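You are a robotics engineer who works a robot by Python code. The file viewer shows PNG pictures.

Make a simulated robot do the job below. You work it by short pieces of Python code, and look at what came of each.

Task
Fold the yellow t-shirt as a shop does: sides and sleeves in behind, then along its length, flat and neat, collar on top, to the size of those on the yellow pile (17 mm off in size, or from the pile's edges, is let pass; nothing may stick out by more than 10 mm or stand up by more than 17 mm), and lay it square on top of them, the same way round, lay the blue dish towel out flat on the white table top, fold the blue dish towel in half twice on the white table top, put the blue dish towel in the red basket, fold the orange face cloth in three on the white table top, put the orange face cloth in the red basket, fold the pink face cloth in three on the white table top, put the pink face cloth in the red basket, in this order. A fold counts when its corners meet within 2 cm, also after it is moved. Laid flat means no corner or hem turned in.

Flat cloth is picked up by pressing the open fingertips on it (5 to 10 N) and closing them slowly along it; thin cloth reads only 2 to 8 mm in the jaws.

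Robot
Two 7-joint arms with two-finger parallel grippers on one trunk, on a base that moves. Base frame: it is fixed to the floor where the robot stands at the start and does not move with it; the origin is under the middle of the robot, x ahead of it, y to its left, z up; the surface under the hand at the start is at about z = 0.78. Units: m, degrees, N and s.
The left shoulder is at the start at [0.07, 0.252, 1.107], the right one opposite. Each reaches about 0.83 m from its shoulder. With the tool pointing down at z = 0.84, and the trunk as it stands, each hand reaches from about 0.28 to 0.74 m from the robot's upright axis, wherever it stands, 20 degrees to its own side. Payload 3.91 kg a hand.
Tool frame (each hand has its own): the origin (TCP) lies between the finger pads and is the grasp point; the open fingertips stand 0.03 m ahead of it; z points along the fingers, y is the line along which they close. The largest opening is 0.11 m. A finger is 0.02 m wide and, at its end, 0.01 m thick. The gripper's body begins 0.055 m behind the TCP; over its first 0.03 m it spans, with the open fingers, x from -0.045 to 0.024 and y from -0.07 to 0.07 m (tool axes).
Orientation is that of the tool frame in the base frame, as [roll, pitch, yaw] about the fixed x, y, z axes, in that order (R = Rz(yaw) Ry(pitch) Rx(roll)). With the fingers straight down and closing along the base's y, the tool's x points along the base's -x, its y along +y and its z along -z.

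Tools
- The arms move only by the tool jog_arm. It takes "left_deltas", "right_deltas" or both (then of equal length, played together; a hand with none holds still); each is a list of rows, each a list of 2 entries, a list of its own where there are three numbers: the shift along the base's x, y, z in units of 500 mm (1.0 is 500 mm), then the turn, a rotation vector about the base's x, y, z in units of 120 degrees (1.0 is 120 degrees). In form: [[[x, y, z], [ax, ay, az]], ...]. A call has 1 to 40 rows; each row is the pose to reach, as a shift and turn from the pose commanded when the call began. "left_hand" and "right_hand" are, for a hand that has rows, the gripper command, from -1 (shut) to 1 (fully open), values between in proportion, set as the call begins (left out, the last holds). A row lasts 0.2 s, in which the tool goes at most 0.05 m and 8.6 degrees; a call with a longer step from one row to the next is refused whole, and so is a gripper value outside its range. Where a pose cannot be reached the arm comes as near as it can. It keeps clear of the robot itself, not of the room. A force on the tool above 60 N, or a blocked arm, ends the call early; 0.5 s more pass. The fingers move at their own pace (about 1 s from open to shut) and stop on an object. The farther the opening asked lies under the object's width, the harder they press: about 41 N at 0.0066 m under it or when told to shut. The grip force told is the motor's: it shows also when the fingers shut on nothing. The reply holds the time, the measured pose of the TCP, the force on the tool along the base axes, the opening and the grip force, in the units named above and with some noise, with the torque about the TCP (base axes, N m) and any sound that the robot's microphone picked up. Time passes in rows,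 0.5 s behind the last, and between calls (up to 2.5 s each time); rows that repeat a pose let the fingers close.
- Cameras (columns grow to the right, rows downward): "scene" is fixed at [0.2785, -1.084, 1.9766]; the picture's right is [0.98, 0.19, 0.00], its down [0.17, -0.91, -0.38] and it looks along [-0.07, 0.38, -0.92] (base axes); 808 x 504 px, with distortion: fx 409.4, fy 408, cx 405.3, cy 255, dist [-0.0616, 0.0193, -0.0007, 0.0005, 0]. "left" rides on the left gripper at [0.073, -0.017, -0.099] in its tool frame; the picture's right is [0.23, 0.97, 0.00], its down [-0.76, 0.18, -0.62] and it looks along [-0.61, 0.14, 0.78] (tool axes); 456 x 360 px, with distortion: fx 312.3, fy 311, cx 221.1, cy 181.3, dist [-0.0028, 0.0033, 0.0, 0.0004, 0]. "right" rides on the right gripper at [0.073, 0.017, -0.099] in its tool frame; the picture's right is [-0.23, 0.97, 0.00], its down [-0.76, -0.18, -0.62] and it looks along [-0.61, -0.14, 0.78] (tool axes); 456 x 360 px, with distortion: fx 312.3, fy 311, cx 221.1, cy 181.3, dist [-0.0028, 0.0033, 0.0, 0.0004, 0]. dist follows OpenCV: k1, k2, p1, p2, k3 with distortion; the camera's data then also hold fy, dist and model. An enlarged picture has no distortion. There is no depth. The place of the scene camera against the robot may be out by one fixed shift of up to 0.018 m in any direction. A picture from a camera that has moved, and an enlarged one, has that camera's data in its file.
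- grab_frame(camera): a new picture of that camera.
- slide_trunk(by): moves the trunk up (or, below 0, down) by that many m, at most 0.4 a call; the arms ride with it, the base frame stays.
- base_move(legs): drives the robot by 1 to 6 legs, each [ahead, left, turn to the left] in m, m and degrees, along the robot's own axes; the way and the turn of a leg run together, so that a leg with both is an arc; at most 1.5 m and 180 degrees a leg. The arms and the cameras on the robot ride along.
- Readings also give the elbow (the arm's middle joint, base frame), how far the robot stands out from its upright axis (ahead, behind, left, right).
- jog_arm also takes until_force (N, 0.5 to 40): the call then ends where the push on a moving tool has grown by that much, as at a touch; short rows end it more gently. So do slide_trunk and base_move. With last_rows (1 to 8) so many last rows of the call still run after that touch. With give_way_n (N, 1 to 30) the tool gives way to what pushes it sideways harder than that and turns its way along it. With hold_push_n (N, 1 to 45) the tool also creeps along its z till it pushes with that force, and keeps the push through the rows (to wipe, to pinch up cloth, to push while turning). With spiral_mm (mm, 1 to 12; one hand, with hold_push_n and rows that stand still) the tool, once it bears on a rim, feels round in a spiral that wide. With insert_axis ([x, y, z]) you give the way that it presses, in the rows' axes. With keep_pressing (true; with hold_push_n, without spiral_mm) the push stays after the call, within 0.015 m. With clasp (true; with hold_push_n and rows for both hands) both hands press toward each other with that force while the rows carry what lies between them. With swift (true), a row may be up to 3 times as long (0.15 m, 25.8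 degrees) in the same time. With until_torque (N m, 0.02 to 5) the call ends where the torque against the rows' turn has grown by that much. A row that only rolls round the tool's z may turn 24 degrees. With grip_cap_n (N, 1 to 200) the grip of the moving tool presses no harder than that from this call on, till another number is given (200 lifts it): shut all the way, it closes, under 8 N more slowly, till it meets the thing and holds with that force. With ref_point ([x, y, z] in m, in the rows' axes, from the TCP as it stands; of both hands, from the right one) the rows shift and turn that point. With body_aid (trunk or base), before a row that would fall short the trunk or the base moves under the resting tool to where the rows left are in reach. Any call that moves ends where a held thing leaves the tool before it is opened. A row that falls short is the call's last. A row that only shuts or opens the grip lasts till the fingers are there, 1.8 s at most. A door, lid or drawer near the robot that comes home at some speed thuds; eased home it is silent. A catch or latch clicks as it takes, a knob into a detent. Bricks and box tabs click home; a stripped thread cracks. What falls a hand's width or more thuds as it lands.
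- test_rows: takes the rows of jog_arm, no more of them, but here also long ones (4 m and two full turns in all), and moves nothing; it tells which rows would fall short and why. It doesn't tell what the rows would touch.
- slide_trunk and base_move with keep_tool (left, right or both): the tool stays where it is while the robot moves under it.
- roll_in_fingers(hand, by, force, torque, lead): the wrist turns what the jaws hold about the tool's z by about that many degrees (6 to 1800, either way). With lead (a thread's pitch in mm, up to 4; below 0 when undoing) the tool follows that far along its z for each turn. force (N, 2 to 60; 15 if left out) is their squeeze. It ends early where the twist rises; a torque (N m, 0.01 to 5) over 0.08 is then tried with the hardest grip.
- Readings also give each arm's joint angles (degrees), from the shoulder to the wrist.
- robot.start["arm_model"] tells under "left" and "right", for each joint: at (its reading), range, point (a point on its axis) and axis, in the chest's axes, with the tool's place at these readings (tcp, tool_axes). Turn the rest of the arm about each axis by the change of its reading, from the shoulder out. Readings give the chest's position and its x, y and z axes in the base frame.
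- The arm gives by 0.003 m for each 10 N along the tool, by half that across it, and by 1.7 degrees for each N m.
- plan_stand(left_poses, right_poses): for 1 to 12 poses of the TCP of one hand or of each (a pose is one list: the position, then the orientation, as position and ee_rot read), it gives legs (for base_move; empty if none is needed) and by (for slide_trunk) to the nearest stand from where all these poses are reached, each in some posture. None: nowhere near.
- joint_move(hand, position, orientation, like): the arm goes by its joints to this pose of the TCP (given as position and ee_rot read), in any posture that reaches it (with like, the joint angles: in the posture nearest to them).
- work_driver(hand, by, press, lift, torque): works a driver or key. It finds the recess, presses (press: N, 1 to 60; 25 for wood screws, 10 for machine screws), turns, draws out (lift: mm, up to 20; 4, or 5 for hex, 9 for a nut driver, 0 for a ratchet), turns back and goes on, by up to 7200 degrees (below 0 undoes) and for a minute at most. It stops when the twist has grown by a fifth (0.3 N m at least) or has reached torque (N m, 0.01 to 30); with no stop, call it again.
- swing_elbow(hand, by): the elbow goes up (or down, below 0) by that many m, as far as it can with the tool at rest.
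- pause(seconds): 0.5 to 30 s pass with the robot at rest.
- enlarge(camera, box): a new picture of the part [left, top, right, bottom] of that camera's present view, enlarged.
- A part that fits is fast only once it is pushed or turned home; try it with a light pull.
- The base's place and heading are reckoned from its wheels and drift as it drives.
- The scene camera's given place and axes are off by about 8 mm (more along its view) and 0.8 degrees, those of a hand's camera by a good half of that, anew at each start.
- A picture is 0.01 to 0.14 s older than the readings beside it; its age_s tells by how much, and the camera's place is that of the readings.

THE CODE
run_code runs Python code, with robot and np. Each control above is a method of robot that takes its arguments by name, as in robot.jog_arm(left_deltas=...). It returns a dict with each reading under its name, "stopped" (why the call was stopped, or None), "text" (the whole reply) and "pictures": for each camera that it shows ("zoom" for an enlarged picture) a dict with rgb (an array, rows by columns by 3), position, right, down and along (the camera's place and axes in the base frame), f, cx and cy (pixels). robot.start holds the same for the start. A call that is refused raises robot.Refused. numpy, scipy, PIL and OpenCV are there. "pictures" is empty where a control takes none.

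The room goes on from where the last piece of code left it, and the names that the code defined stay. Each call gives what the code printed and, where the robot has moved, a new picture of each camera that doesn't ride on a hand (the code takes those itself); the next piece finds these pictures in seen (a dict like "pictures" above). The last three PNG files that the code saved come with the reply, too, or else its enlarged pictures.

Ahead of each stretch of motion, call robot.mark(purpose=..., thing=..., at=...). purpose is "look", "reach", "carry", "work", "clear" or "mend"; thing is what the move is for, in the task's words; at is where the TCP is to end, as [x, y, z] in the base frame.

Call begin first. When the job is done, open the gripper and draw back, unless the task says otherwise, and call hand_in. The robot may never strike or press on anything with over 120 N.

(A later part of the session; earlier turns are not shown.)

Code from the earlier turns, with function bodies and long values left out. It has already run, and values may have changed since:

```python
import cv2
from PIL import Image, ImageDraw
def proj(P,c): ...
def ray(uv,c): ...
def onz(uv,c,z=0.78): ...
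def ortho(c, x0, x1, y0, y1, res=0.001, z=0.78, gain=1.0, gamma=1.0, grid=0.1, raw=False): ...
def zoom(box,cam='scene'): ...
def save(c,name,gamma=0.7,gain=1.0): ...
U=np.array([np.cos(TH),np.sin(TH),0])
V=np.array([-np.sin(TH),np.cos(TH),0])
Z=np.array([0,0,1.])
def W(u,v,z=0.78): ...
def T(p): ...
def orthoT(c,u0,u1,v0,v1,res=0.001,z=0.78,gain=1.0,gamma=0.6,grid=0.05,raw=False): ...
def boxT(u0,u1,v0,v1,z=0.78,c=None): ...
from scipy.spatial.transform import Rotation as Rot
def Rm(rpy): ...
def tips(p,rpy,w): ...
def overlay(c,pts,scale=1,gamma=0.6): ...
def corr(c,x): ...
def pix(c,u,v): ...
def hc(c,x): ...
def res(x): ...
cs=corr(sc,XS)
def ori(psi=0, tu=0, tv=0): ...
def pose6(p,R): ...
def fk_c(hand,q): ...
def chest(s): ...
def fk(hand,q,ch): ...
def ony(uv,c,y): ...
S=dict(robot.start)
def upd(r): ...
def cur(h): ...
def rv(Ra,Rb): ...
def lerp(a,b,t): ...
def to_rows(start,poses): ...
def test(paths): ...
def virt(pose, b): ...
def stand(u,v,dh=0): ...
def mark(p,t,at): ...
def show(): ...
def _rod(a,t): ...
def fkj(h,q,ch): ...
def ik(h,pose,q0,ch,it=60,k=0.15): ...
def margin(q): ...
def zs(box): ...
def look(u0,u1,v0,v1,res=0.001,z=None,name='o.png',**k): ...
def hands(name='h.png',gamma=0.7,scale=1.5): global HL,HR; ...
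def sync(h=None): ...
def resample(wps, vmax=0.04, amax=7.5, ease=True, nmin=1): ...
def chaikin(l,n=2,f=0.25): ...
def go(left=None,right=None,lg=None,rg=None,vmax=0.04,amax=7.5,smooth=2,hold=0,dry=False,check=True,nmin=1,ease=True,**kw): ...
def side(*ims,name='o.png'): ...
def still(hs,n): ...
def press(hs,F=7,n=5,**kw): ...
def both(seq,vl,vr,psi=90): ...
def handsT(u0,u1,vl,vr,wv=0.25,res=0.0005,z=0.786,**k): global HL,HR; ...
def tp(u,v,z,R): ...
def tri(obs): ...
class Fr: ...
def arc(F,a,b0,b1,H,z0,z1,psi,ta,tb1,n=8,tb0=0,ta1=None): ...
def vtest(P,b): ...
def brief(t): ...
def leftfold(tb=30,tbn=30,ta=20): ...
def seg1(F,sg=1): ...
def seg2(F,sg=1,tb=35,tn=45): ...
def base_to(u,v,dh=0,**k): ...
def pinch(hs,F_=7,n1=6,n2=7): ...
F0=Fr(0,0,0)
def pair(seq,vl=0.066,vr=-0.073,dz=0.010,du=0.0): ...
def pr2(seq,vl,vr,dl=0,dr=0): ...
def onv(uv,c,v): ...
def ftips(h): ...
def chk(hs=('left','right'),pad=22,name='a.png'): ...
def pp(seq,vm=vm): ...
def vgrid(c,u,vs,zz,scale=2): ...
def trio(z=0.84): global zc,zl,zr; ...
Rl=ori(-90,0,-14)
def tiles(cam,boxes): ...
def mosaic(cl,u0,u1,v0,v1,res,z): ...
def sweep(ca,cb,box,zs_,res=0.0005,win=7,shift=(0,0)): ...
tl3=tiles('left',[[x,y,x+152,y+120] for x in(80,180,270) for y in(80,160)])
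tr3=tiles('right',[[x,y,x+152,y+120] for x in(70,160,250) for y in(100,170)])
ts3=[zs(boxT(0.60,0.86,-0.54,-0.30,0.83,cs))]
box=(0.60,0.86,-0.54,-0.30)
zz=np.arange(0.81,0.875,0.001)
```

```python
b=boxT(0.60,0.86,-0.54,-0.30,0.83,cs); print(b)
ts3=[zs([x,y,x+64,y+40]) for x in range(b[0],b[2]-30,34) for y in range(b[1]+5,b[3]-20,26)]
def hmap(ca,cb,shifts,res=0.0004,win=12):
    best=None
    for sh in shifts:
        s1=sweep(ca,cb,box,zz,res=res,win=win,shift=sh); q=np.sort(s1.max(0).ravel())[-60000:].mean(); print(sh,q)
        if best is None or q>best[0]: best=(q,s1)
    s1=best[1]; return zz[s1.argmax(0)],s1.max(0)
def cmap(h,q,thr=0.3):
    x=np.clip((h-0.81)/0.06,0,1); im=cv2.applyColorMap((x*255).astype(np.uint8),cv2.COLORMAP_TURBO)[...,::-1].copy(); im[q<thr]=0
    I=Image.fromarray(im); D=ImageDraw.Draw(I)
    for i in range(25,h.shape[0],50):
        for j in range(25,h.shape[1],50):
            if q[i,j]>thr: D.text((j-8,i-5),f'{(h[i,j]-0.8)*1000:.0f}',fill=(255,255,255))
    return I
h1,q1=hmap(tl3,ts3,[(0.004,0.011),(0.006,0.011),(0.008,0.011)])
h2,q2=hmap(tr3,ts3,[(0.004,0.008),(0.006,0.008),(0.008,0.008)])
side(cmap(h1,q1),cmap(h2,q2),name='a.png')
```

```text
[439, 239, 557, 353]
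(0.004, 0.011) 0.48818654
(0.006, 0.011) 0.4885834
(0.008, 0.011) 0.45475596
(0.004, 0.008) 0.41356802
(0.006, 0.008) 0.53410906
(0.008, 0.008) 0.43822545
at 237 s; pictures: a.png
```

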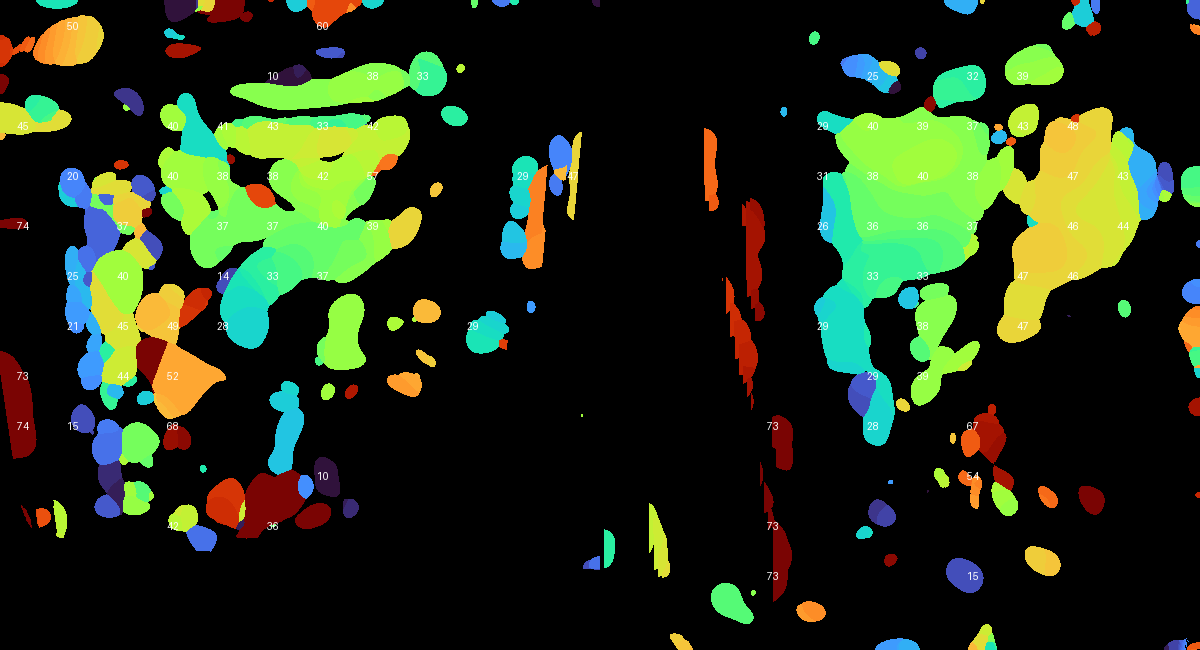

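```python
mark('work','yellow t-shirt',W(0.69,-0.397,0.85))
Rl=ori(0,12)
go(left=[tp(0.70,-0.37,0.90,ori(-35,12)),tp(0.695,-0.397,0.875,Rl),tp(0.70,-0.397,0.824,Rl)],right=[F0.tip(0.66,-0.62,0.93,70,6),F0.tip(0.60,-0.68,0.95,40,3),F0.tip(0.55,-0.72,0.96,20,0)],lg=0.04,vmax=0.025,hold=2)
show()
mark('clear','yellow t-shirt',W(0.66,-0.33,0.94))
go(left=[tp(0.695,-0.397,0.875,Rl),tp(0.62,-0.40,0.93,ori(0,5))],lg=0.11,vmax=0.03,hold=1)
hands()
c=look(0.56,0.88,-0.58,-0.27,res=0.0004,z=0.84,grid=0.02,gamma=0.5,gain=1.2)
tl3=tiles('left',[[x,y,x+152,y+120] for x in(90,200) for y in(60,150)])
ts3=[zs([x,y,x+64,y+40]) for x in range(b[0],b[2]-30,34) for y in range(b[1]+5,b[3]-20,26)]
h1,q1=hmap(tl3,ts3,[(0.005,0.007),(0.005,0.009),(0.005,0.011),(0.005,0.013)])
cmap(h1,q1).save('a.png')
```

```text
left T [ 0.6932 -0.3977  0.8522] dir [ 0.21 -0.   -0.98] y [ 0.  1. -0.] F [0.0, 0.2, 2.1] w 0.0402 g 0.3 q [113.9, 3.0, -96.6, 56.5, 79.9, -74.6, 55.7]
right T [ 0.55   -0.7211  0.9903] dir [ 0. -0. -1.] y [-0.34  0.94 -0.01] F [-0.2, 0.0, 0.1] w 0.1096 g 0.0 q [135.0, 56.7, -100.0, 104.0, 99.3, -91.6, 26.5]
t 241.0 base [-0.1116, -0.395, -22.9] chest [-0.0664, -0.4153, 1.1238] stop None
(0.005, 0.007) 0.6808289
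(0.005, 0.009) 0.61727965
(0.005, 0.011) 0.54653126
(0.005, 0.013) 0.50868636
at 243 s; pictures: scene, h.png, o.png, a.png
```

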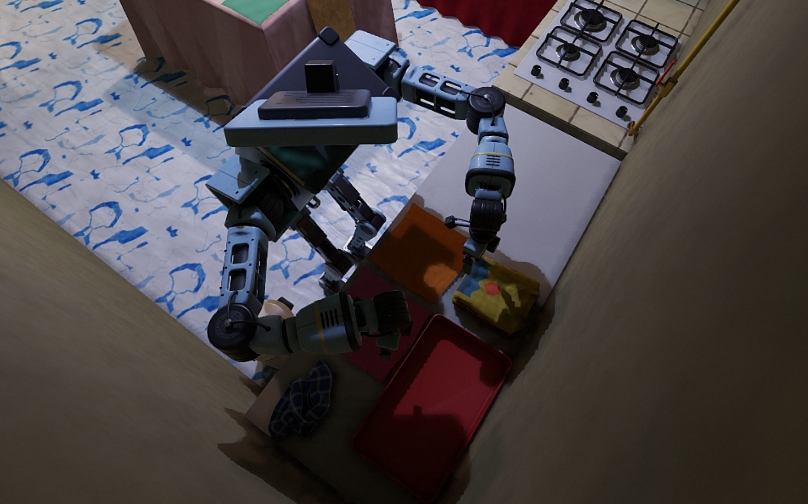

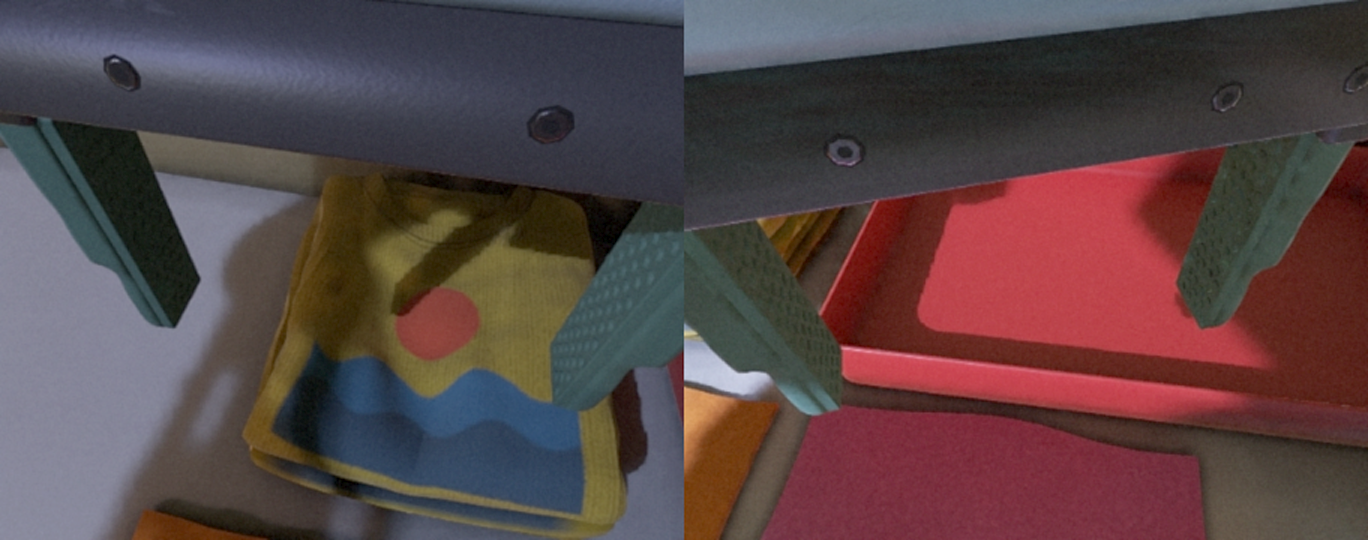

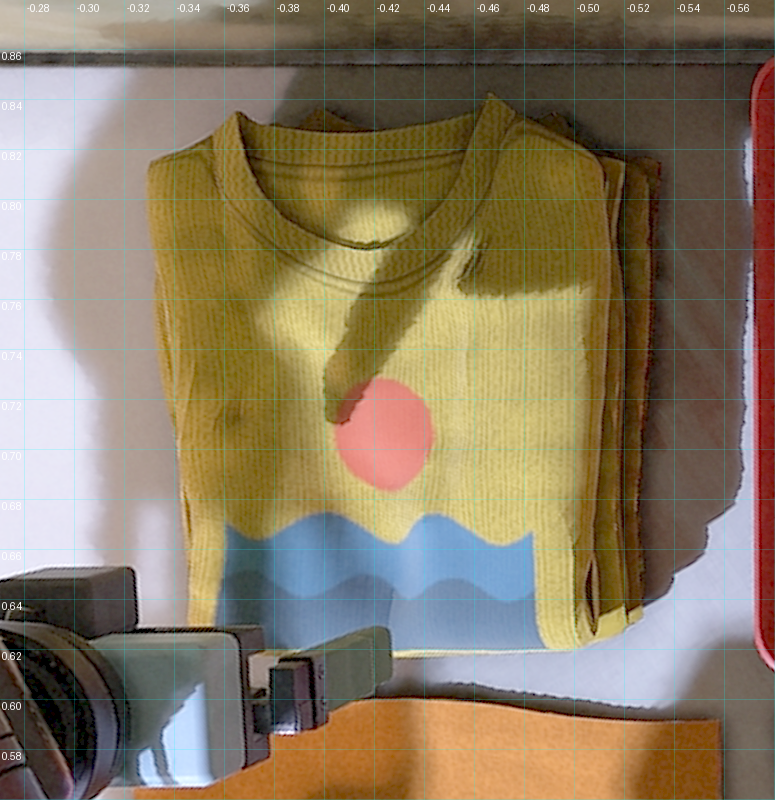

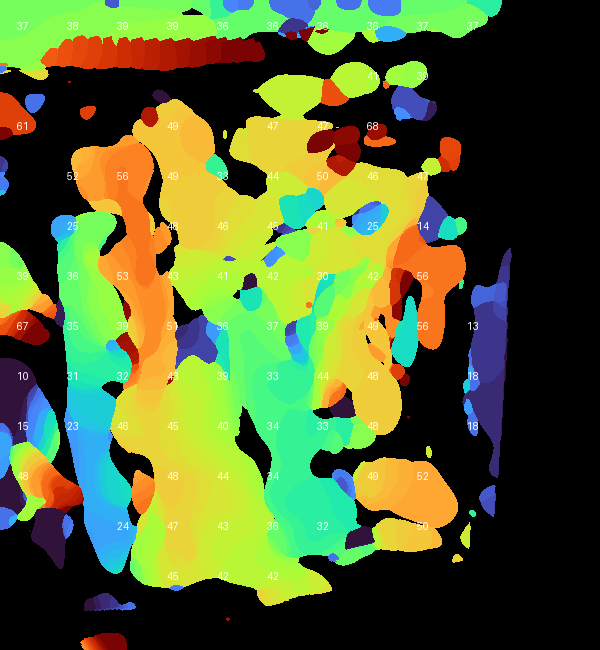

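```python
c_t=look(0.33,0.55,-1.13,-0.83,res=0.0003,z=0.80,grid=0.02,gamma=0.45,gain=1.3)
save(zoom([255,350,350,450]),'a.png',gamma=0.45,gain=1.3)
```

```text
at 243 s; pictures: o.png, a.png
```

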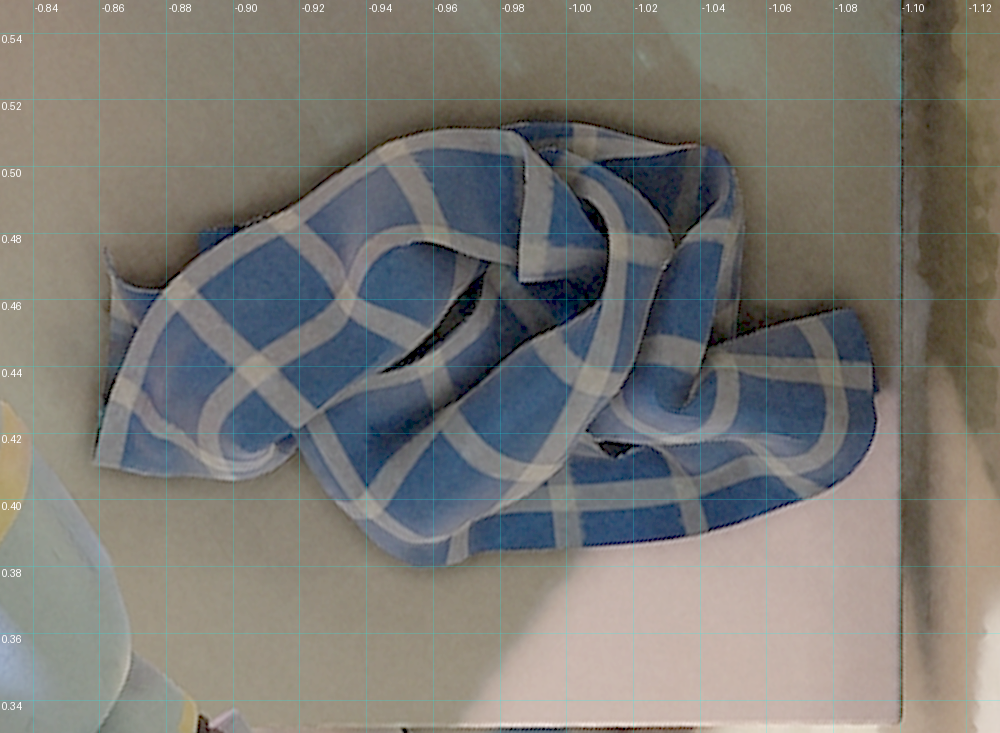

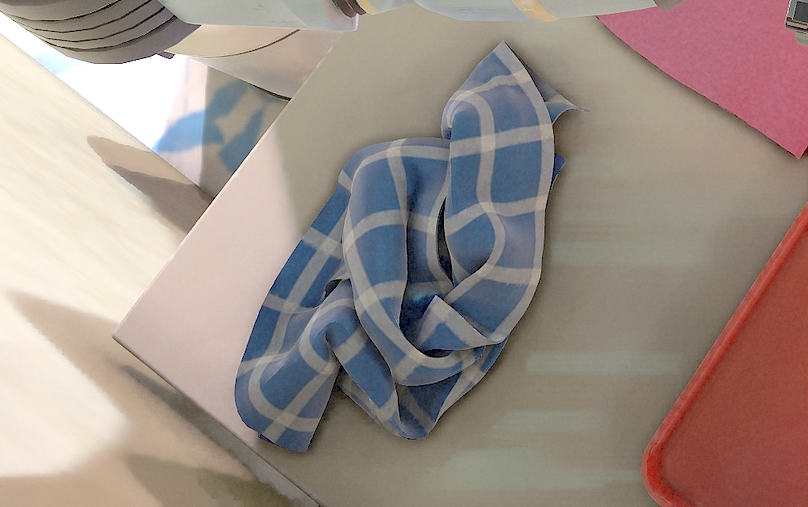

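```python
print(T(S['right_elbow']).round(3), T(S['left_elbow']).round(3))
def elb(h,poses,k=0.03):
    q=S[h+'_joint angles']
    for p in poses:
        q,e,pts=ik(h,p,q,chest(S),k=k); print(h,q.round(),round(e,4),'elbow',T(pts[3]).round(3),'wrist',T(pts[5]).round(3))
Pr=[tp(0.46,-0.85,0.95,ori(5)),tp(0.42,-0.94,0.92,ori(0))]
elb('right',Pr); go(right=Pr,dry=True)
print('wall foot',[T(onz(p,cs,0.0)).round(3) for p in[(0,181),(130,285),(230,365)]])
print('bin lid',[T(onz((265,330),cs,z)).round(3) for z in(0.35,0.45,0.55)],'pedal',T(onz((305,318),cs,0.03)).round(3))
```

```text
[ 0.317 -0.922  1.168] [ 0.45  -0.13   1.144]
right [129.  83. -91. 115.  95. -98.  27.] 0.0 elbow [ 0.187 -0.987  1.127] wrist [ 0.46 -0.85  1.17]
right [118.  95. -85. 111.  92. -94.  16.] 0.0 elbow [ 0.117 -0.995  1.117] wrist [ 0.42 -0.94  1.14]
8 rows: every row is in reach
wall foot [array([-1.934, -1.128,  0.   ]), array([-0.81, -1.12,  0.  ]), array([-0.109, -1.119,  0.   ])]
bin lid [array([ 0.053, -0.893,  0.35 ]), array([ 0.092, -0.892,  0.45 ]), array([ 0.13 , -0.891,  0.55 ])] pedal [ 0.05  -0.742  0.03 ]
at 243 s; pictures: scene
```

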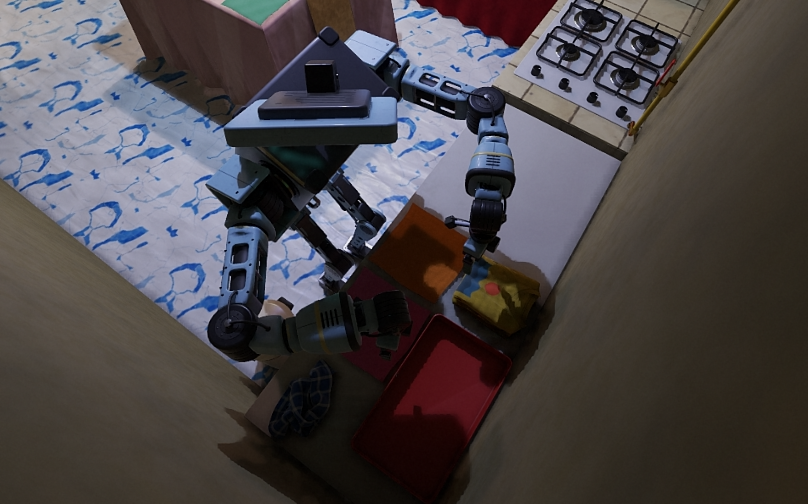

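```python
mark('reach','blue dish towel',W(0.47,-0.99,0.86))
go(right=Pr,vmax=0.035)
show(); print(T(S['right_elbow']).round(3), S['stands out'])
HR=robot.grab_frame(camera='right')['pictures']['right']
zr=zoom([60,20,400,260],'right')
save(cv2.resize(zr['rgb'][::-1,::-1],None,fx=2.2,fy=2.2,interpolation=cv2.INTER_CUBIC),'a.png',gamma=0.55,gain=1.1)
orthoT(HR,0.33,0.55,-1.13,-0.83,res=0.0003,z=0.80,grid=0.02,gamma=0.5,gain=1.2).save('o.png')
```

```text
left T [ 0.6169 -0.3999  0.9582] dir [ 0.09  0.   -1.  ] y [0. 1. 0.] F [0.3, 0.2, 0.1] w 0.11 g 0.0 q [124.2, 9.7, -91.9, 76.2, 90.7, -88.3, 66.5]
right T [ 0.4202 -0.9414  0.95  ] dir [-0.  0. -1.] y [-0.  1.  0.] F [0.0, -0.1, 0.2] w 0.1096 g 0.1 q [135.8, 95.2, -100.9, 110.5, 90.9, -96.2, 15.2]
t 245.1 base [-0.1116, -0.3949, -22.9] chest [-0.0659, -0.4155, 1.1221] stop None
[ 0.118 -0.995  1.107] [0.61, 0.3, 0.34, 0.65]
at 245 s; pictures: scene, a.png, o.png
```

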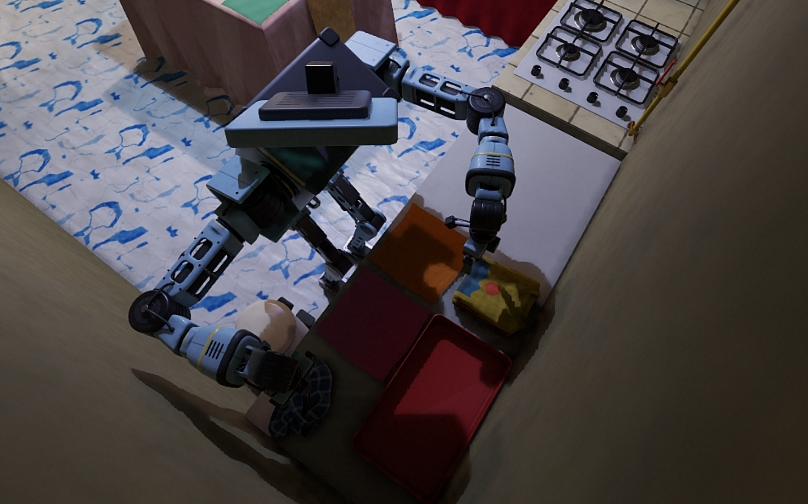

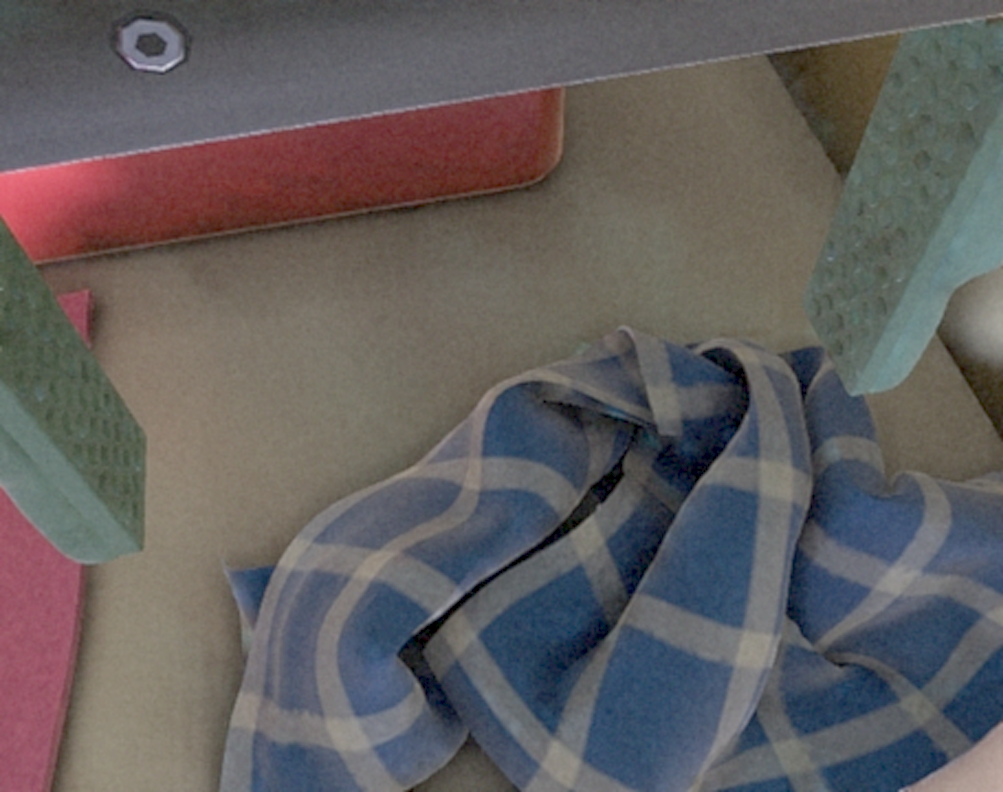

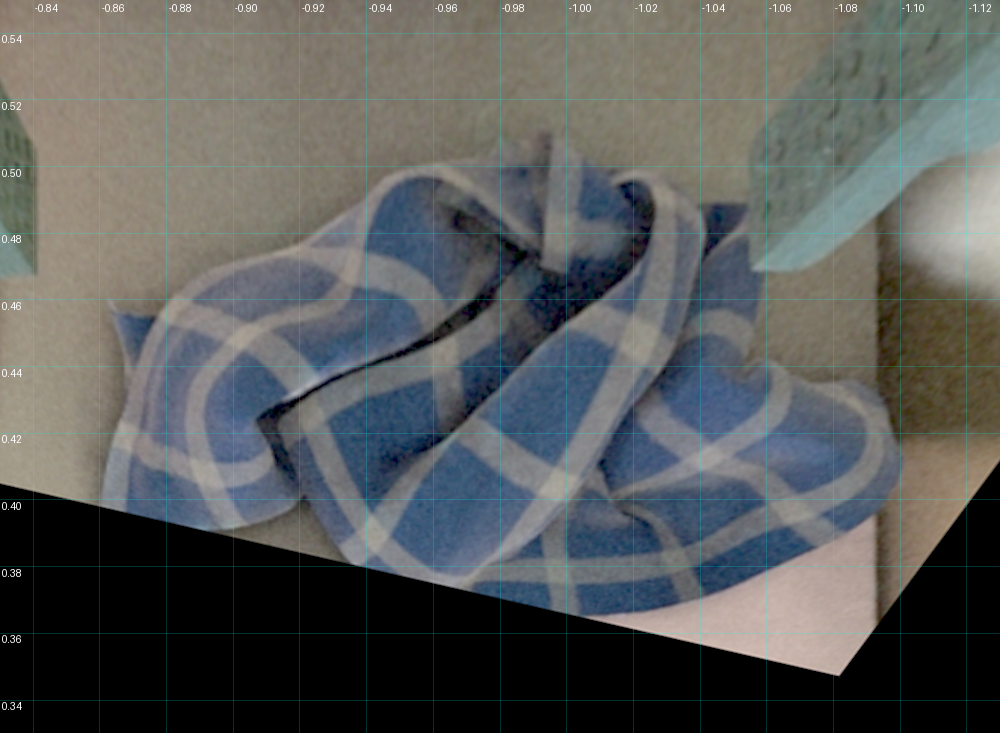

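```python
Rc=Fr(0,0,-45).R(90,50)
C2=W(0.469,-0.998,0.823)
def along(P,R,d): return (P+(d-0.03)*R[:,2],R)
Pr=[tp(0.41,-0.93,0.90,Fr(0,0,-25).R(55,25)),along(C2,Rc,-0.055)]
elb('right',Pr+[along(C2,Rc,0)])
go(right=Pr,rg=0.036,vmax=0.03)
show(); print(T(S['right_elbow']).round(3), S['stands out'])
HR=robot.grab_frame(camera='right')['pictures']['right']
zr=zoom([110,40,340,220],'right')
def dots(c,pts,scale=2,rot=True,gamma=0.55,cols=None):
    im=(np.clip((c['rgb']/255.)**gamma,0,1)*255).astype(np.uint8)
    I=Image.fromarray(im).resize((im.shape[1]*scale,im.shape[0]*scale),Image.BICUBIC); D=ImageDraw.Draw(I)
    for k,(u,v) in enumerate(proj(np.array(pts),c)):
        u=(u+.5)*scale-.5; v=(v+.5)*scale-.5; D.ellipse([u-3,v-3,u+3,v+3],fill=(cols[k] if cols else (255,0,0)))
    return I.rotate(180) if rot else I
g=along(C2,Rc,0)
dots(zr,[W(0.456,-0.986,0.826)]+list(tips(g[0],Rot.from_matrix(Rc).as_euler('xyz',degrees=True),0.036)),cols=[(255,255,0)]+[(255,0,0)]*8).save('a.png')
```

```text
right [121. 110. -94. 133.  69. -72.  -4.] 0.0 elbow [ 0.031 -0.983  1.107] wrist [ 0.326 -0.891  1.099]
right [ 103.  103. -101.  136.   19.  -70.   11.] 0.0 elbow [ 0.074 -0.992  1.119] wrist [ 0.32  -0.849  1.   ]
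right [ 94.  97. -97. 125.  16. -63.  14.] 0.0 elbow [ 0.106 -0.995  1.113] wrist [ 0.35  -0.879  0.964]
left T [ 0.6167 -0.4001  0.9584] dir [ 0.09  0.   -1.  ] y [0. 1. 0.] F [-0.1, 0.5, 0.1] w 0.11 g 0.0 q [123.9, 9.7, -92.1, 76.1, 90.5, -88.1, 66.4]
right T [ 0.4232 -0.9528  0.8779] dir [ 0.54 -0.54 -0.64] y [-0.45  0.45 -0.77] F [-0.4, -0.5, 0.1] w 0.0359 g 0.0 q [125.9, 104.4, -121.6, 135.2, 18.1, -71.7, 5.4]
t 247.6 base [-0.1117, -0.3949, -22.9] chest [-0.0664, -0.4152, 1.1245] stop None
[ 0.061 -0.989  1.092] [0.61, 0.3, 0.34, 0.65]
at 248 s; pictures: scene, a.png
```

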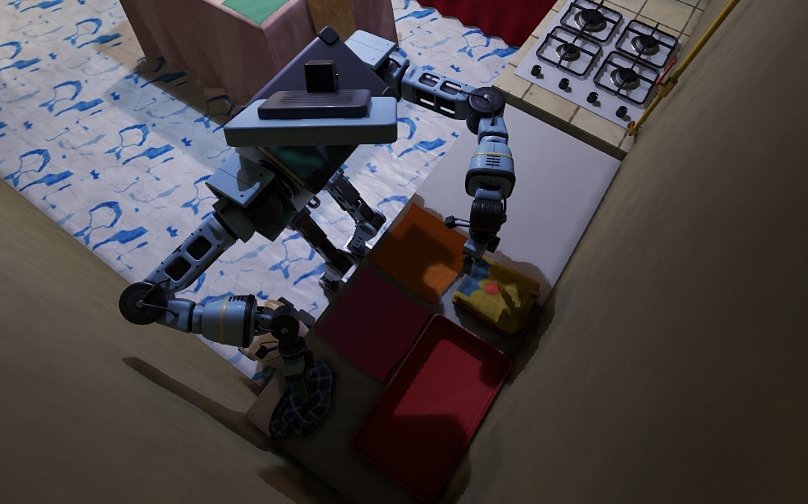

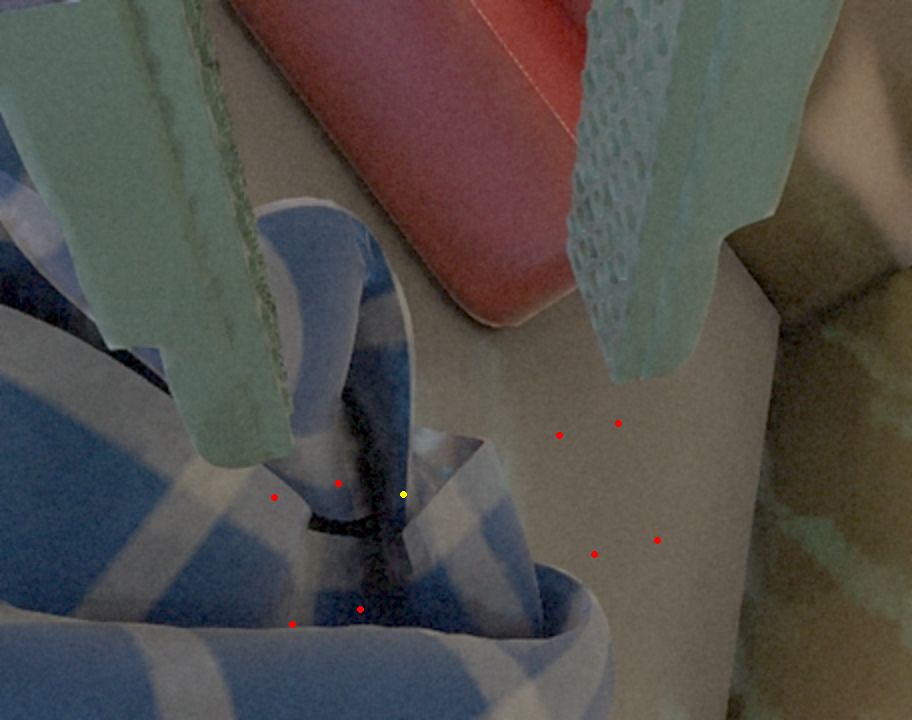

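```python
def unrot(uv,c,scale=2): 
    H_,W_=c['rgb'].shape[:2]; return ((W_*scale-1-uv[0]+.5)/scale-.5,(H_*scale-1-uv[1]+.5)/scale-.5)
def tri_rays(rs):
    A=np.zeros((3,3)); b=np.zeros(3)
    for o_,d in rs:
        d=d/np.linalg.norm(d); M=np.eye(3)-np.outer(d,d); A+=M; b+=M@o_
    p=np.linalg.solve(A,b); return T(p).round(4),[round(float(np.linalg.norm(np.cross(p-o_,d/np.linalg.norm(d)))),4) for o_,d in rs]
o1=W(0.4202-0.073,-0.9414+0.017,0.95+0.099)
print('corner',tri_rays([(o1,W(0.469,-0.993,0.80)-o1),(zr['position'],ray(unrot((402,538),zr),zr))]))
print('apex',tri_rays([(o1,W(0.51,-0.993,0.80)-o1),(zr['position'],ray(unrot((486,438),zr),zr))]))
print('cross',tri_rays([(o1,W(0.479,-0.998,0.80)-o1),(zr['position'],ray(unrot((443,520),zr),zr))]))
```

```text
corner (array([ 0.4597, -0.9904,  0.8185]), [0.0024, 0.0024])
apex (array([ 0.4978, -0.9927,  0.8178]), [0.0046, 0.0046])
cross (array([ 0.4679, -0.9941,  0.8205]), [0.0022, 0.0022])
at 248 s; pictures: none, as the robot has not moved
```

```python
C2=W(0.472,-1.001,0.8165)
go(right=[along(C2,Rc,-0.03),along(C2,Rc,0)],rg=0.028,vmax=0.015)
zr=zoom([110,40,340,220],'right'); A=dots(zr,[C2])
r=upd(robot.jog_arm(**still(('right',),4),right_hand=-1,grip_cap_n=25))
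zr=zoom([110,40,340,220],'right'); B=dots(zr,[C2]); side(A,B,name='a.png')
show()
```

```text
left T [ 0.6168 -0.3999  0.9583] dir [ 0.09  0.   -1.  ] y [0. 1. 0.] F [-0.1, 0.4, 0.0] w 0.11 g 0.1 q [123.9, 9.7, -92.1, 76.1, 90.5, -88.1, 66.4]
right T [ 0.4562 -0.9857  0.8356] dir [ 0.54 -0.54 -0.65] y [-0.45  0.46 -0.76] F [-0.3, -0.3, -0.2] w 0.002 g 25.4 q [123.2, 97.1, -125.0, 122.6, 16.0, -63.1, 11.0]
t 251.1 base [-0.1117, -0.395, -22.9] chest [-0.0663, -0.4152, 1.1245] stop None
at 251 s; pictures: scene, a.png
```

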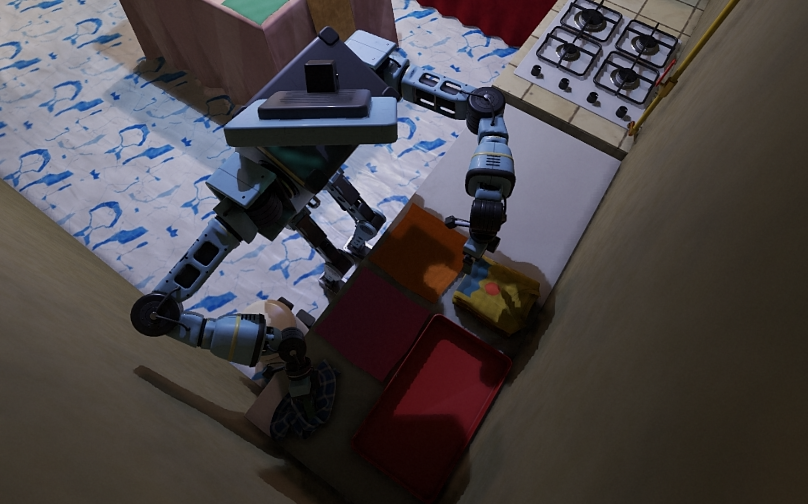

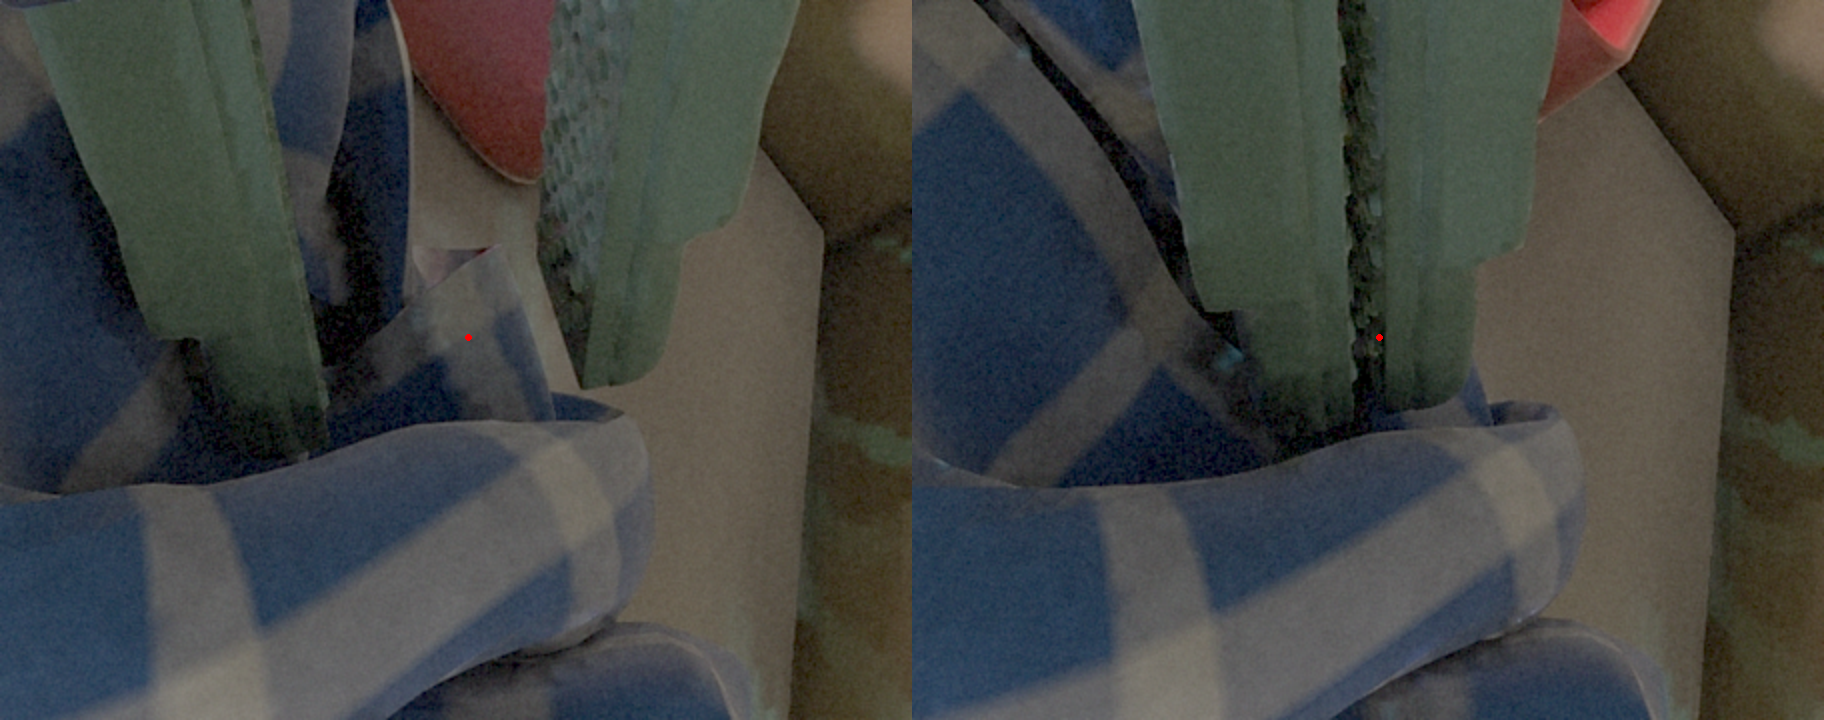

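```python
mark('carry','blue dish towel',W(0.50,-0.85,1.30))
Pr=[along(C2+0.03*Z,Rc,-0.005),tp(0.48,-0.97,0.96,Fr(0,0,-35).R(90,38))]
elb('right',Pr)
go(right=Pr,vmax=0.025)
show()
HR=robot.grab_frame(camera='right')['pictures']['right']
save(cv2.resize(HR['rgb'][::-1,::-1],None,fx=2,fy=2,interpolation=cv2.INTER_CUBIC),'a.png',gamma=0.55)
save(zoom([240,330,370,460]),'b.png',gamma=0.45,gain=1.3)
```

```text
right [ 110.   99. -108.  126.   21.  -65.    7.] 0.0 elbow [ 0.089 -0.993  1.11 ] wrist [ 0.35  -0.879  0.991]
right [113. 102. -82. 126.  59. -73. -26.] 0.0 elbow [ 0.077 -0.992  1.123] wrist [ 0.369 -0.892  1.133]
left T [ 0.6167 -0.4001  0.9583] dir [ 0.09  0.   -1.  ] y [0. 1. 0.] F [0.0, 0.4, 0.1] w 0.11 g 0.1 q [123.9, 9.7, -92.1, 76.1, 90.5, -88.1, 66.4]
right T [ 0.4648 -0.9603  0.9844] dir [ 0.51 -0.35 -0.79] y [-0.65  0.45 -0.62] F [-0.5, -0.4, -0.5] w 0.002 g 25.4 q [130.0, 102.0, -96.0, 126.3, 58.1, -76.2, -28.3]
t 253.1 base [-0.1117, -0.395, -22.9] chest [-0.0664, -0.4153, 1.1245] stop None
at 254 s; pictures: scene, a.png, b.png
```

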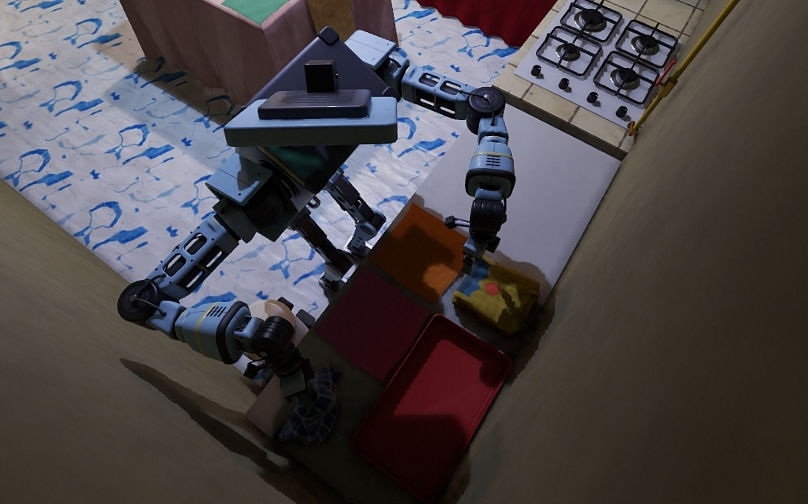

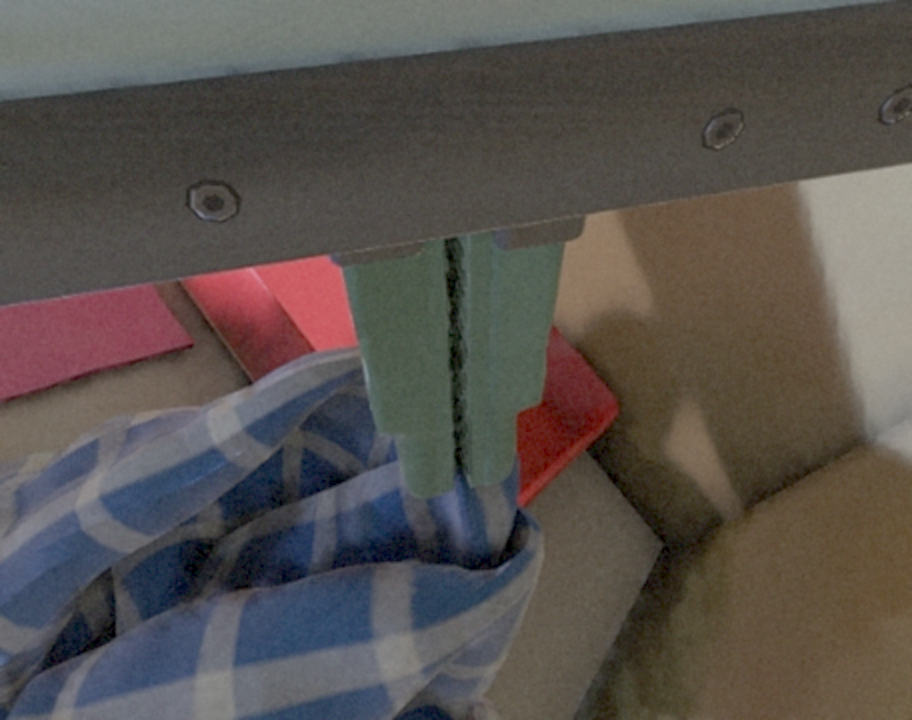

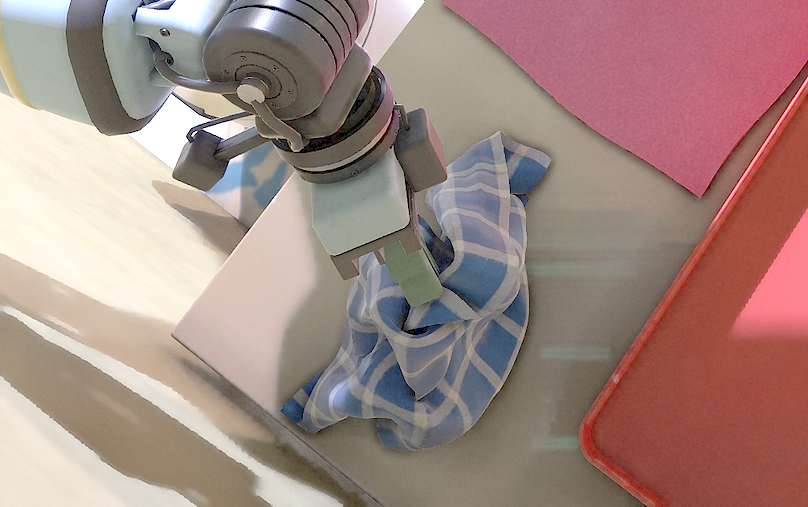

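```python
Pr=[tp(0.49,-0.96,1.15,Fr(0,0,-28).R(90,42)),tp(0.50,-0.95,1.34,Fr(0,0,-20).R(90,50))]
elb('right',Pr)
go(right=Pr,vmax=0.035)
show(); print(T(S['right_elbow']).round(3), S['stands out'])
HR=robot.grab_frame(camera='right')['pictures']['right']
save(cv2.resize(HR['rgb'][::-1,::-1],None,fx=2,fy=2,interpolation=cv2.INTER_CUBIC),'a.png',gamma=0.55)
save(zoom([200,320,400,480]),'b.png',gamma=0.45,gain=1.3)
```

```text
right [132.  91. -65. 116.  74. -98. -44.] 0.0 elbow [ 0.133 -0.994  1.132] wrist [ 0.36  -0.891  1.313]
right [ 149.   69.  -54.   92.   69. -114.  -63.] 0.0 elbow [ 0.229 -0.963  1.203] wrist [ 0.342 -0.892  1.481]
left T [ 0.6167 -0.4001  0.9582] dir [ 0.09  0.   -1.  ] y [0. 1. 0.] F [-0.1, 0.4, 0.1] w 0.11 g 0.0 q [123.7, 9.6, -92.2, 76.1, 90.5, -88.0, 66.4]
right T [ 0.479  -0.9429  1.3601] dir [ 0.72 -0.26 -0.65] y [-0.61  0.22 -0.76] F [-0.3, -0.5, -0.5] w 0.002 g 25.4 q [158.3, 70.7, -66.0, 91.5, 72.6, -110.9, -61.7]
t 256.7 base [-0.1117, -0.3949, -22.9] chest [-0.0667, -0.4151, 1.1257] stop None
[ 0.213 -0.966  1.212] [0.61, 0.3, 0.34, 0.62]
at 258 s; pictures: scene, a.png, b.png
```

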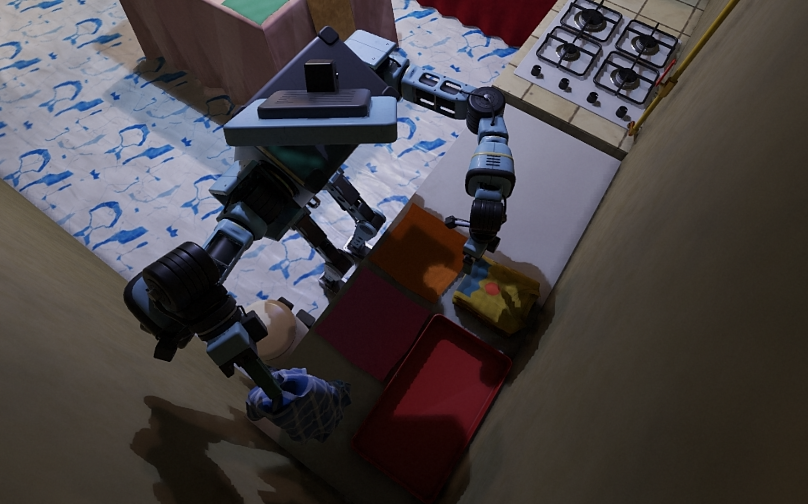

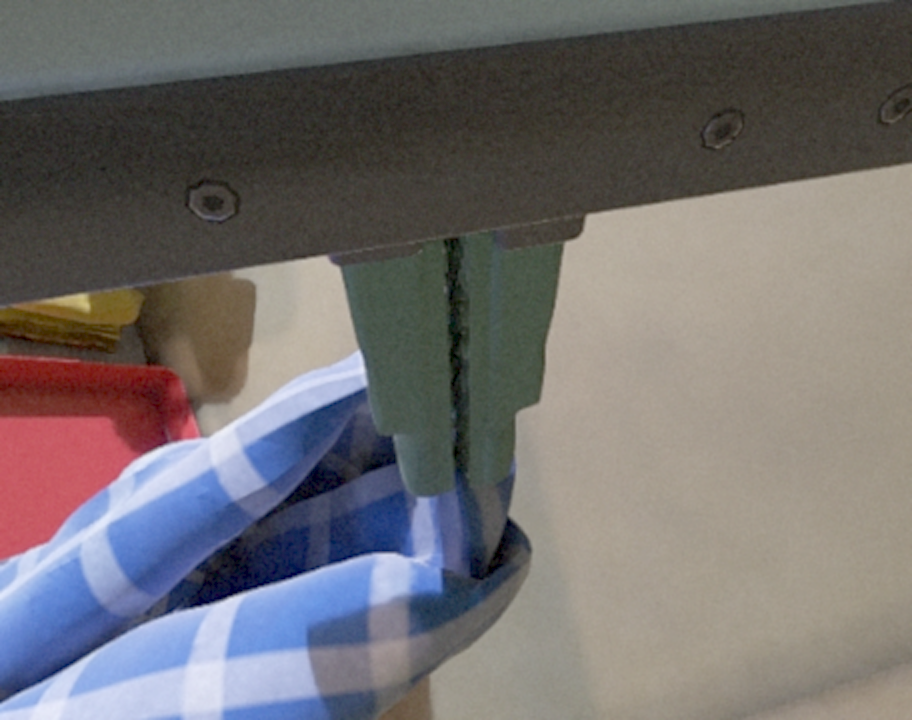

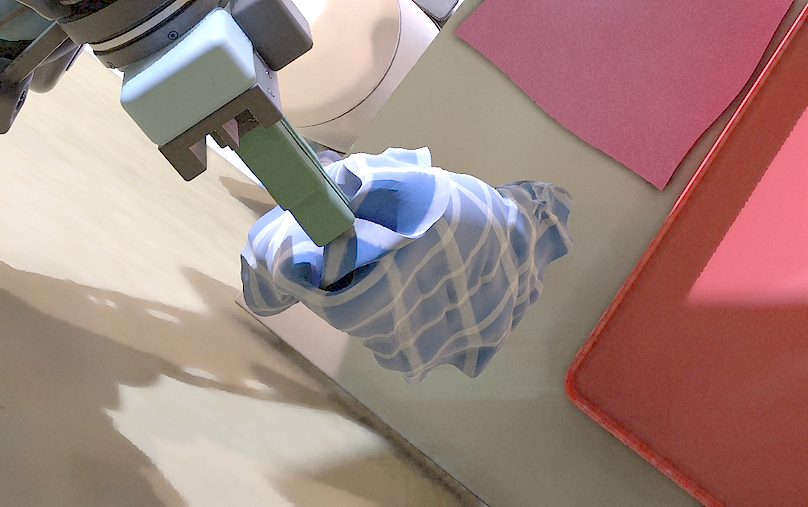

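```python
mark('carry','blue dish towel',W(0.55,-0.10,1.36))
Pr=[tp(0.53,-0.75,1.35,Fr(0,0,-5).R(90,52)),tp(0.55,-0.53,1.35,Fr(0,0,10).R(90,55))]
Pl=[tp(0.56,-0.22,1.05,ori(-45,25)),tp(0.50,-0.13,1.20,Fr(0,0,-10).R(-90,60))]
elb('right',Pr); elb('left',Pl)
go(right=Pr,left=Pl,vmax=0.035)
base_to(0.02,0.0)
show(); hands()
save(zoom([440,0,640,230]),'b.png',gamma=0.55,gain=1.1)
```

```text
right [ 155.   56.  -62.  103.   81. -109.  -44.] 0.0 elbow [ 0.278 -0.92   1.252] wrist [ 0.357 -0.735  1.485]
right [ 154.   32.  -64.  101.   80. -100.  -31.] 0.0 elbow [ 0.352 -0.812  1.298] wrist [ 0.373 -0.561  1.476]
left [136.  46. -86. 118.  85. -91.  27.] 0.0 elbow [0.357 0.063 1.194] wrist [ 0.467 -0.22   1.249]
left [140.  76. -64. 139.  79. -82. -34.] 0.0 elbow [0.215 0.159 1.168] wrist [ 0.312 -0.097  1.31 ]
base at [ 0.02  -0.009  0.   ] -22.8
left T [0.4411 0.2764 1.2132] dir [ 0.85 -0.15 -0.5 ] y [ 0.49 -0.08  0.87] F [0.0, 0.4, 0.2] w 0.11 g 0.1 q [150.8, 76.7, -76.2, 139.1, 80.3, -78.6, -33.3]
right T [ 0.4952 -0.1327  1.367 ] dir [ 0.8   0.14 -0.58] y [-0.57 -0.11 -0.82] F [-0.4, -0.6, -0.6] w 0.002 g 25.2 q [154.2, 31.6, -64.3, 101.0, 80.2, -100.4, -31.5]
t 266.2 base [0.0148, -0.0163, -22.8] chest [0.06, -0.0346, 1.1244] stop None
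at 267 s; pictures: scene, h.png, b.png
```

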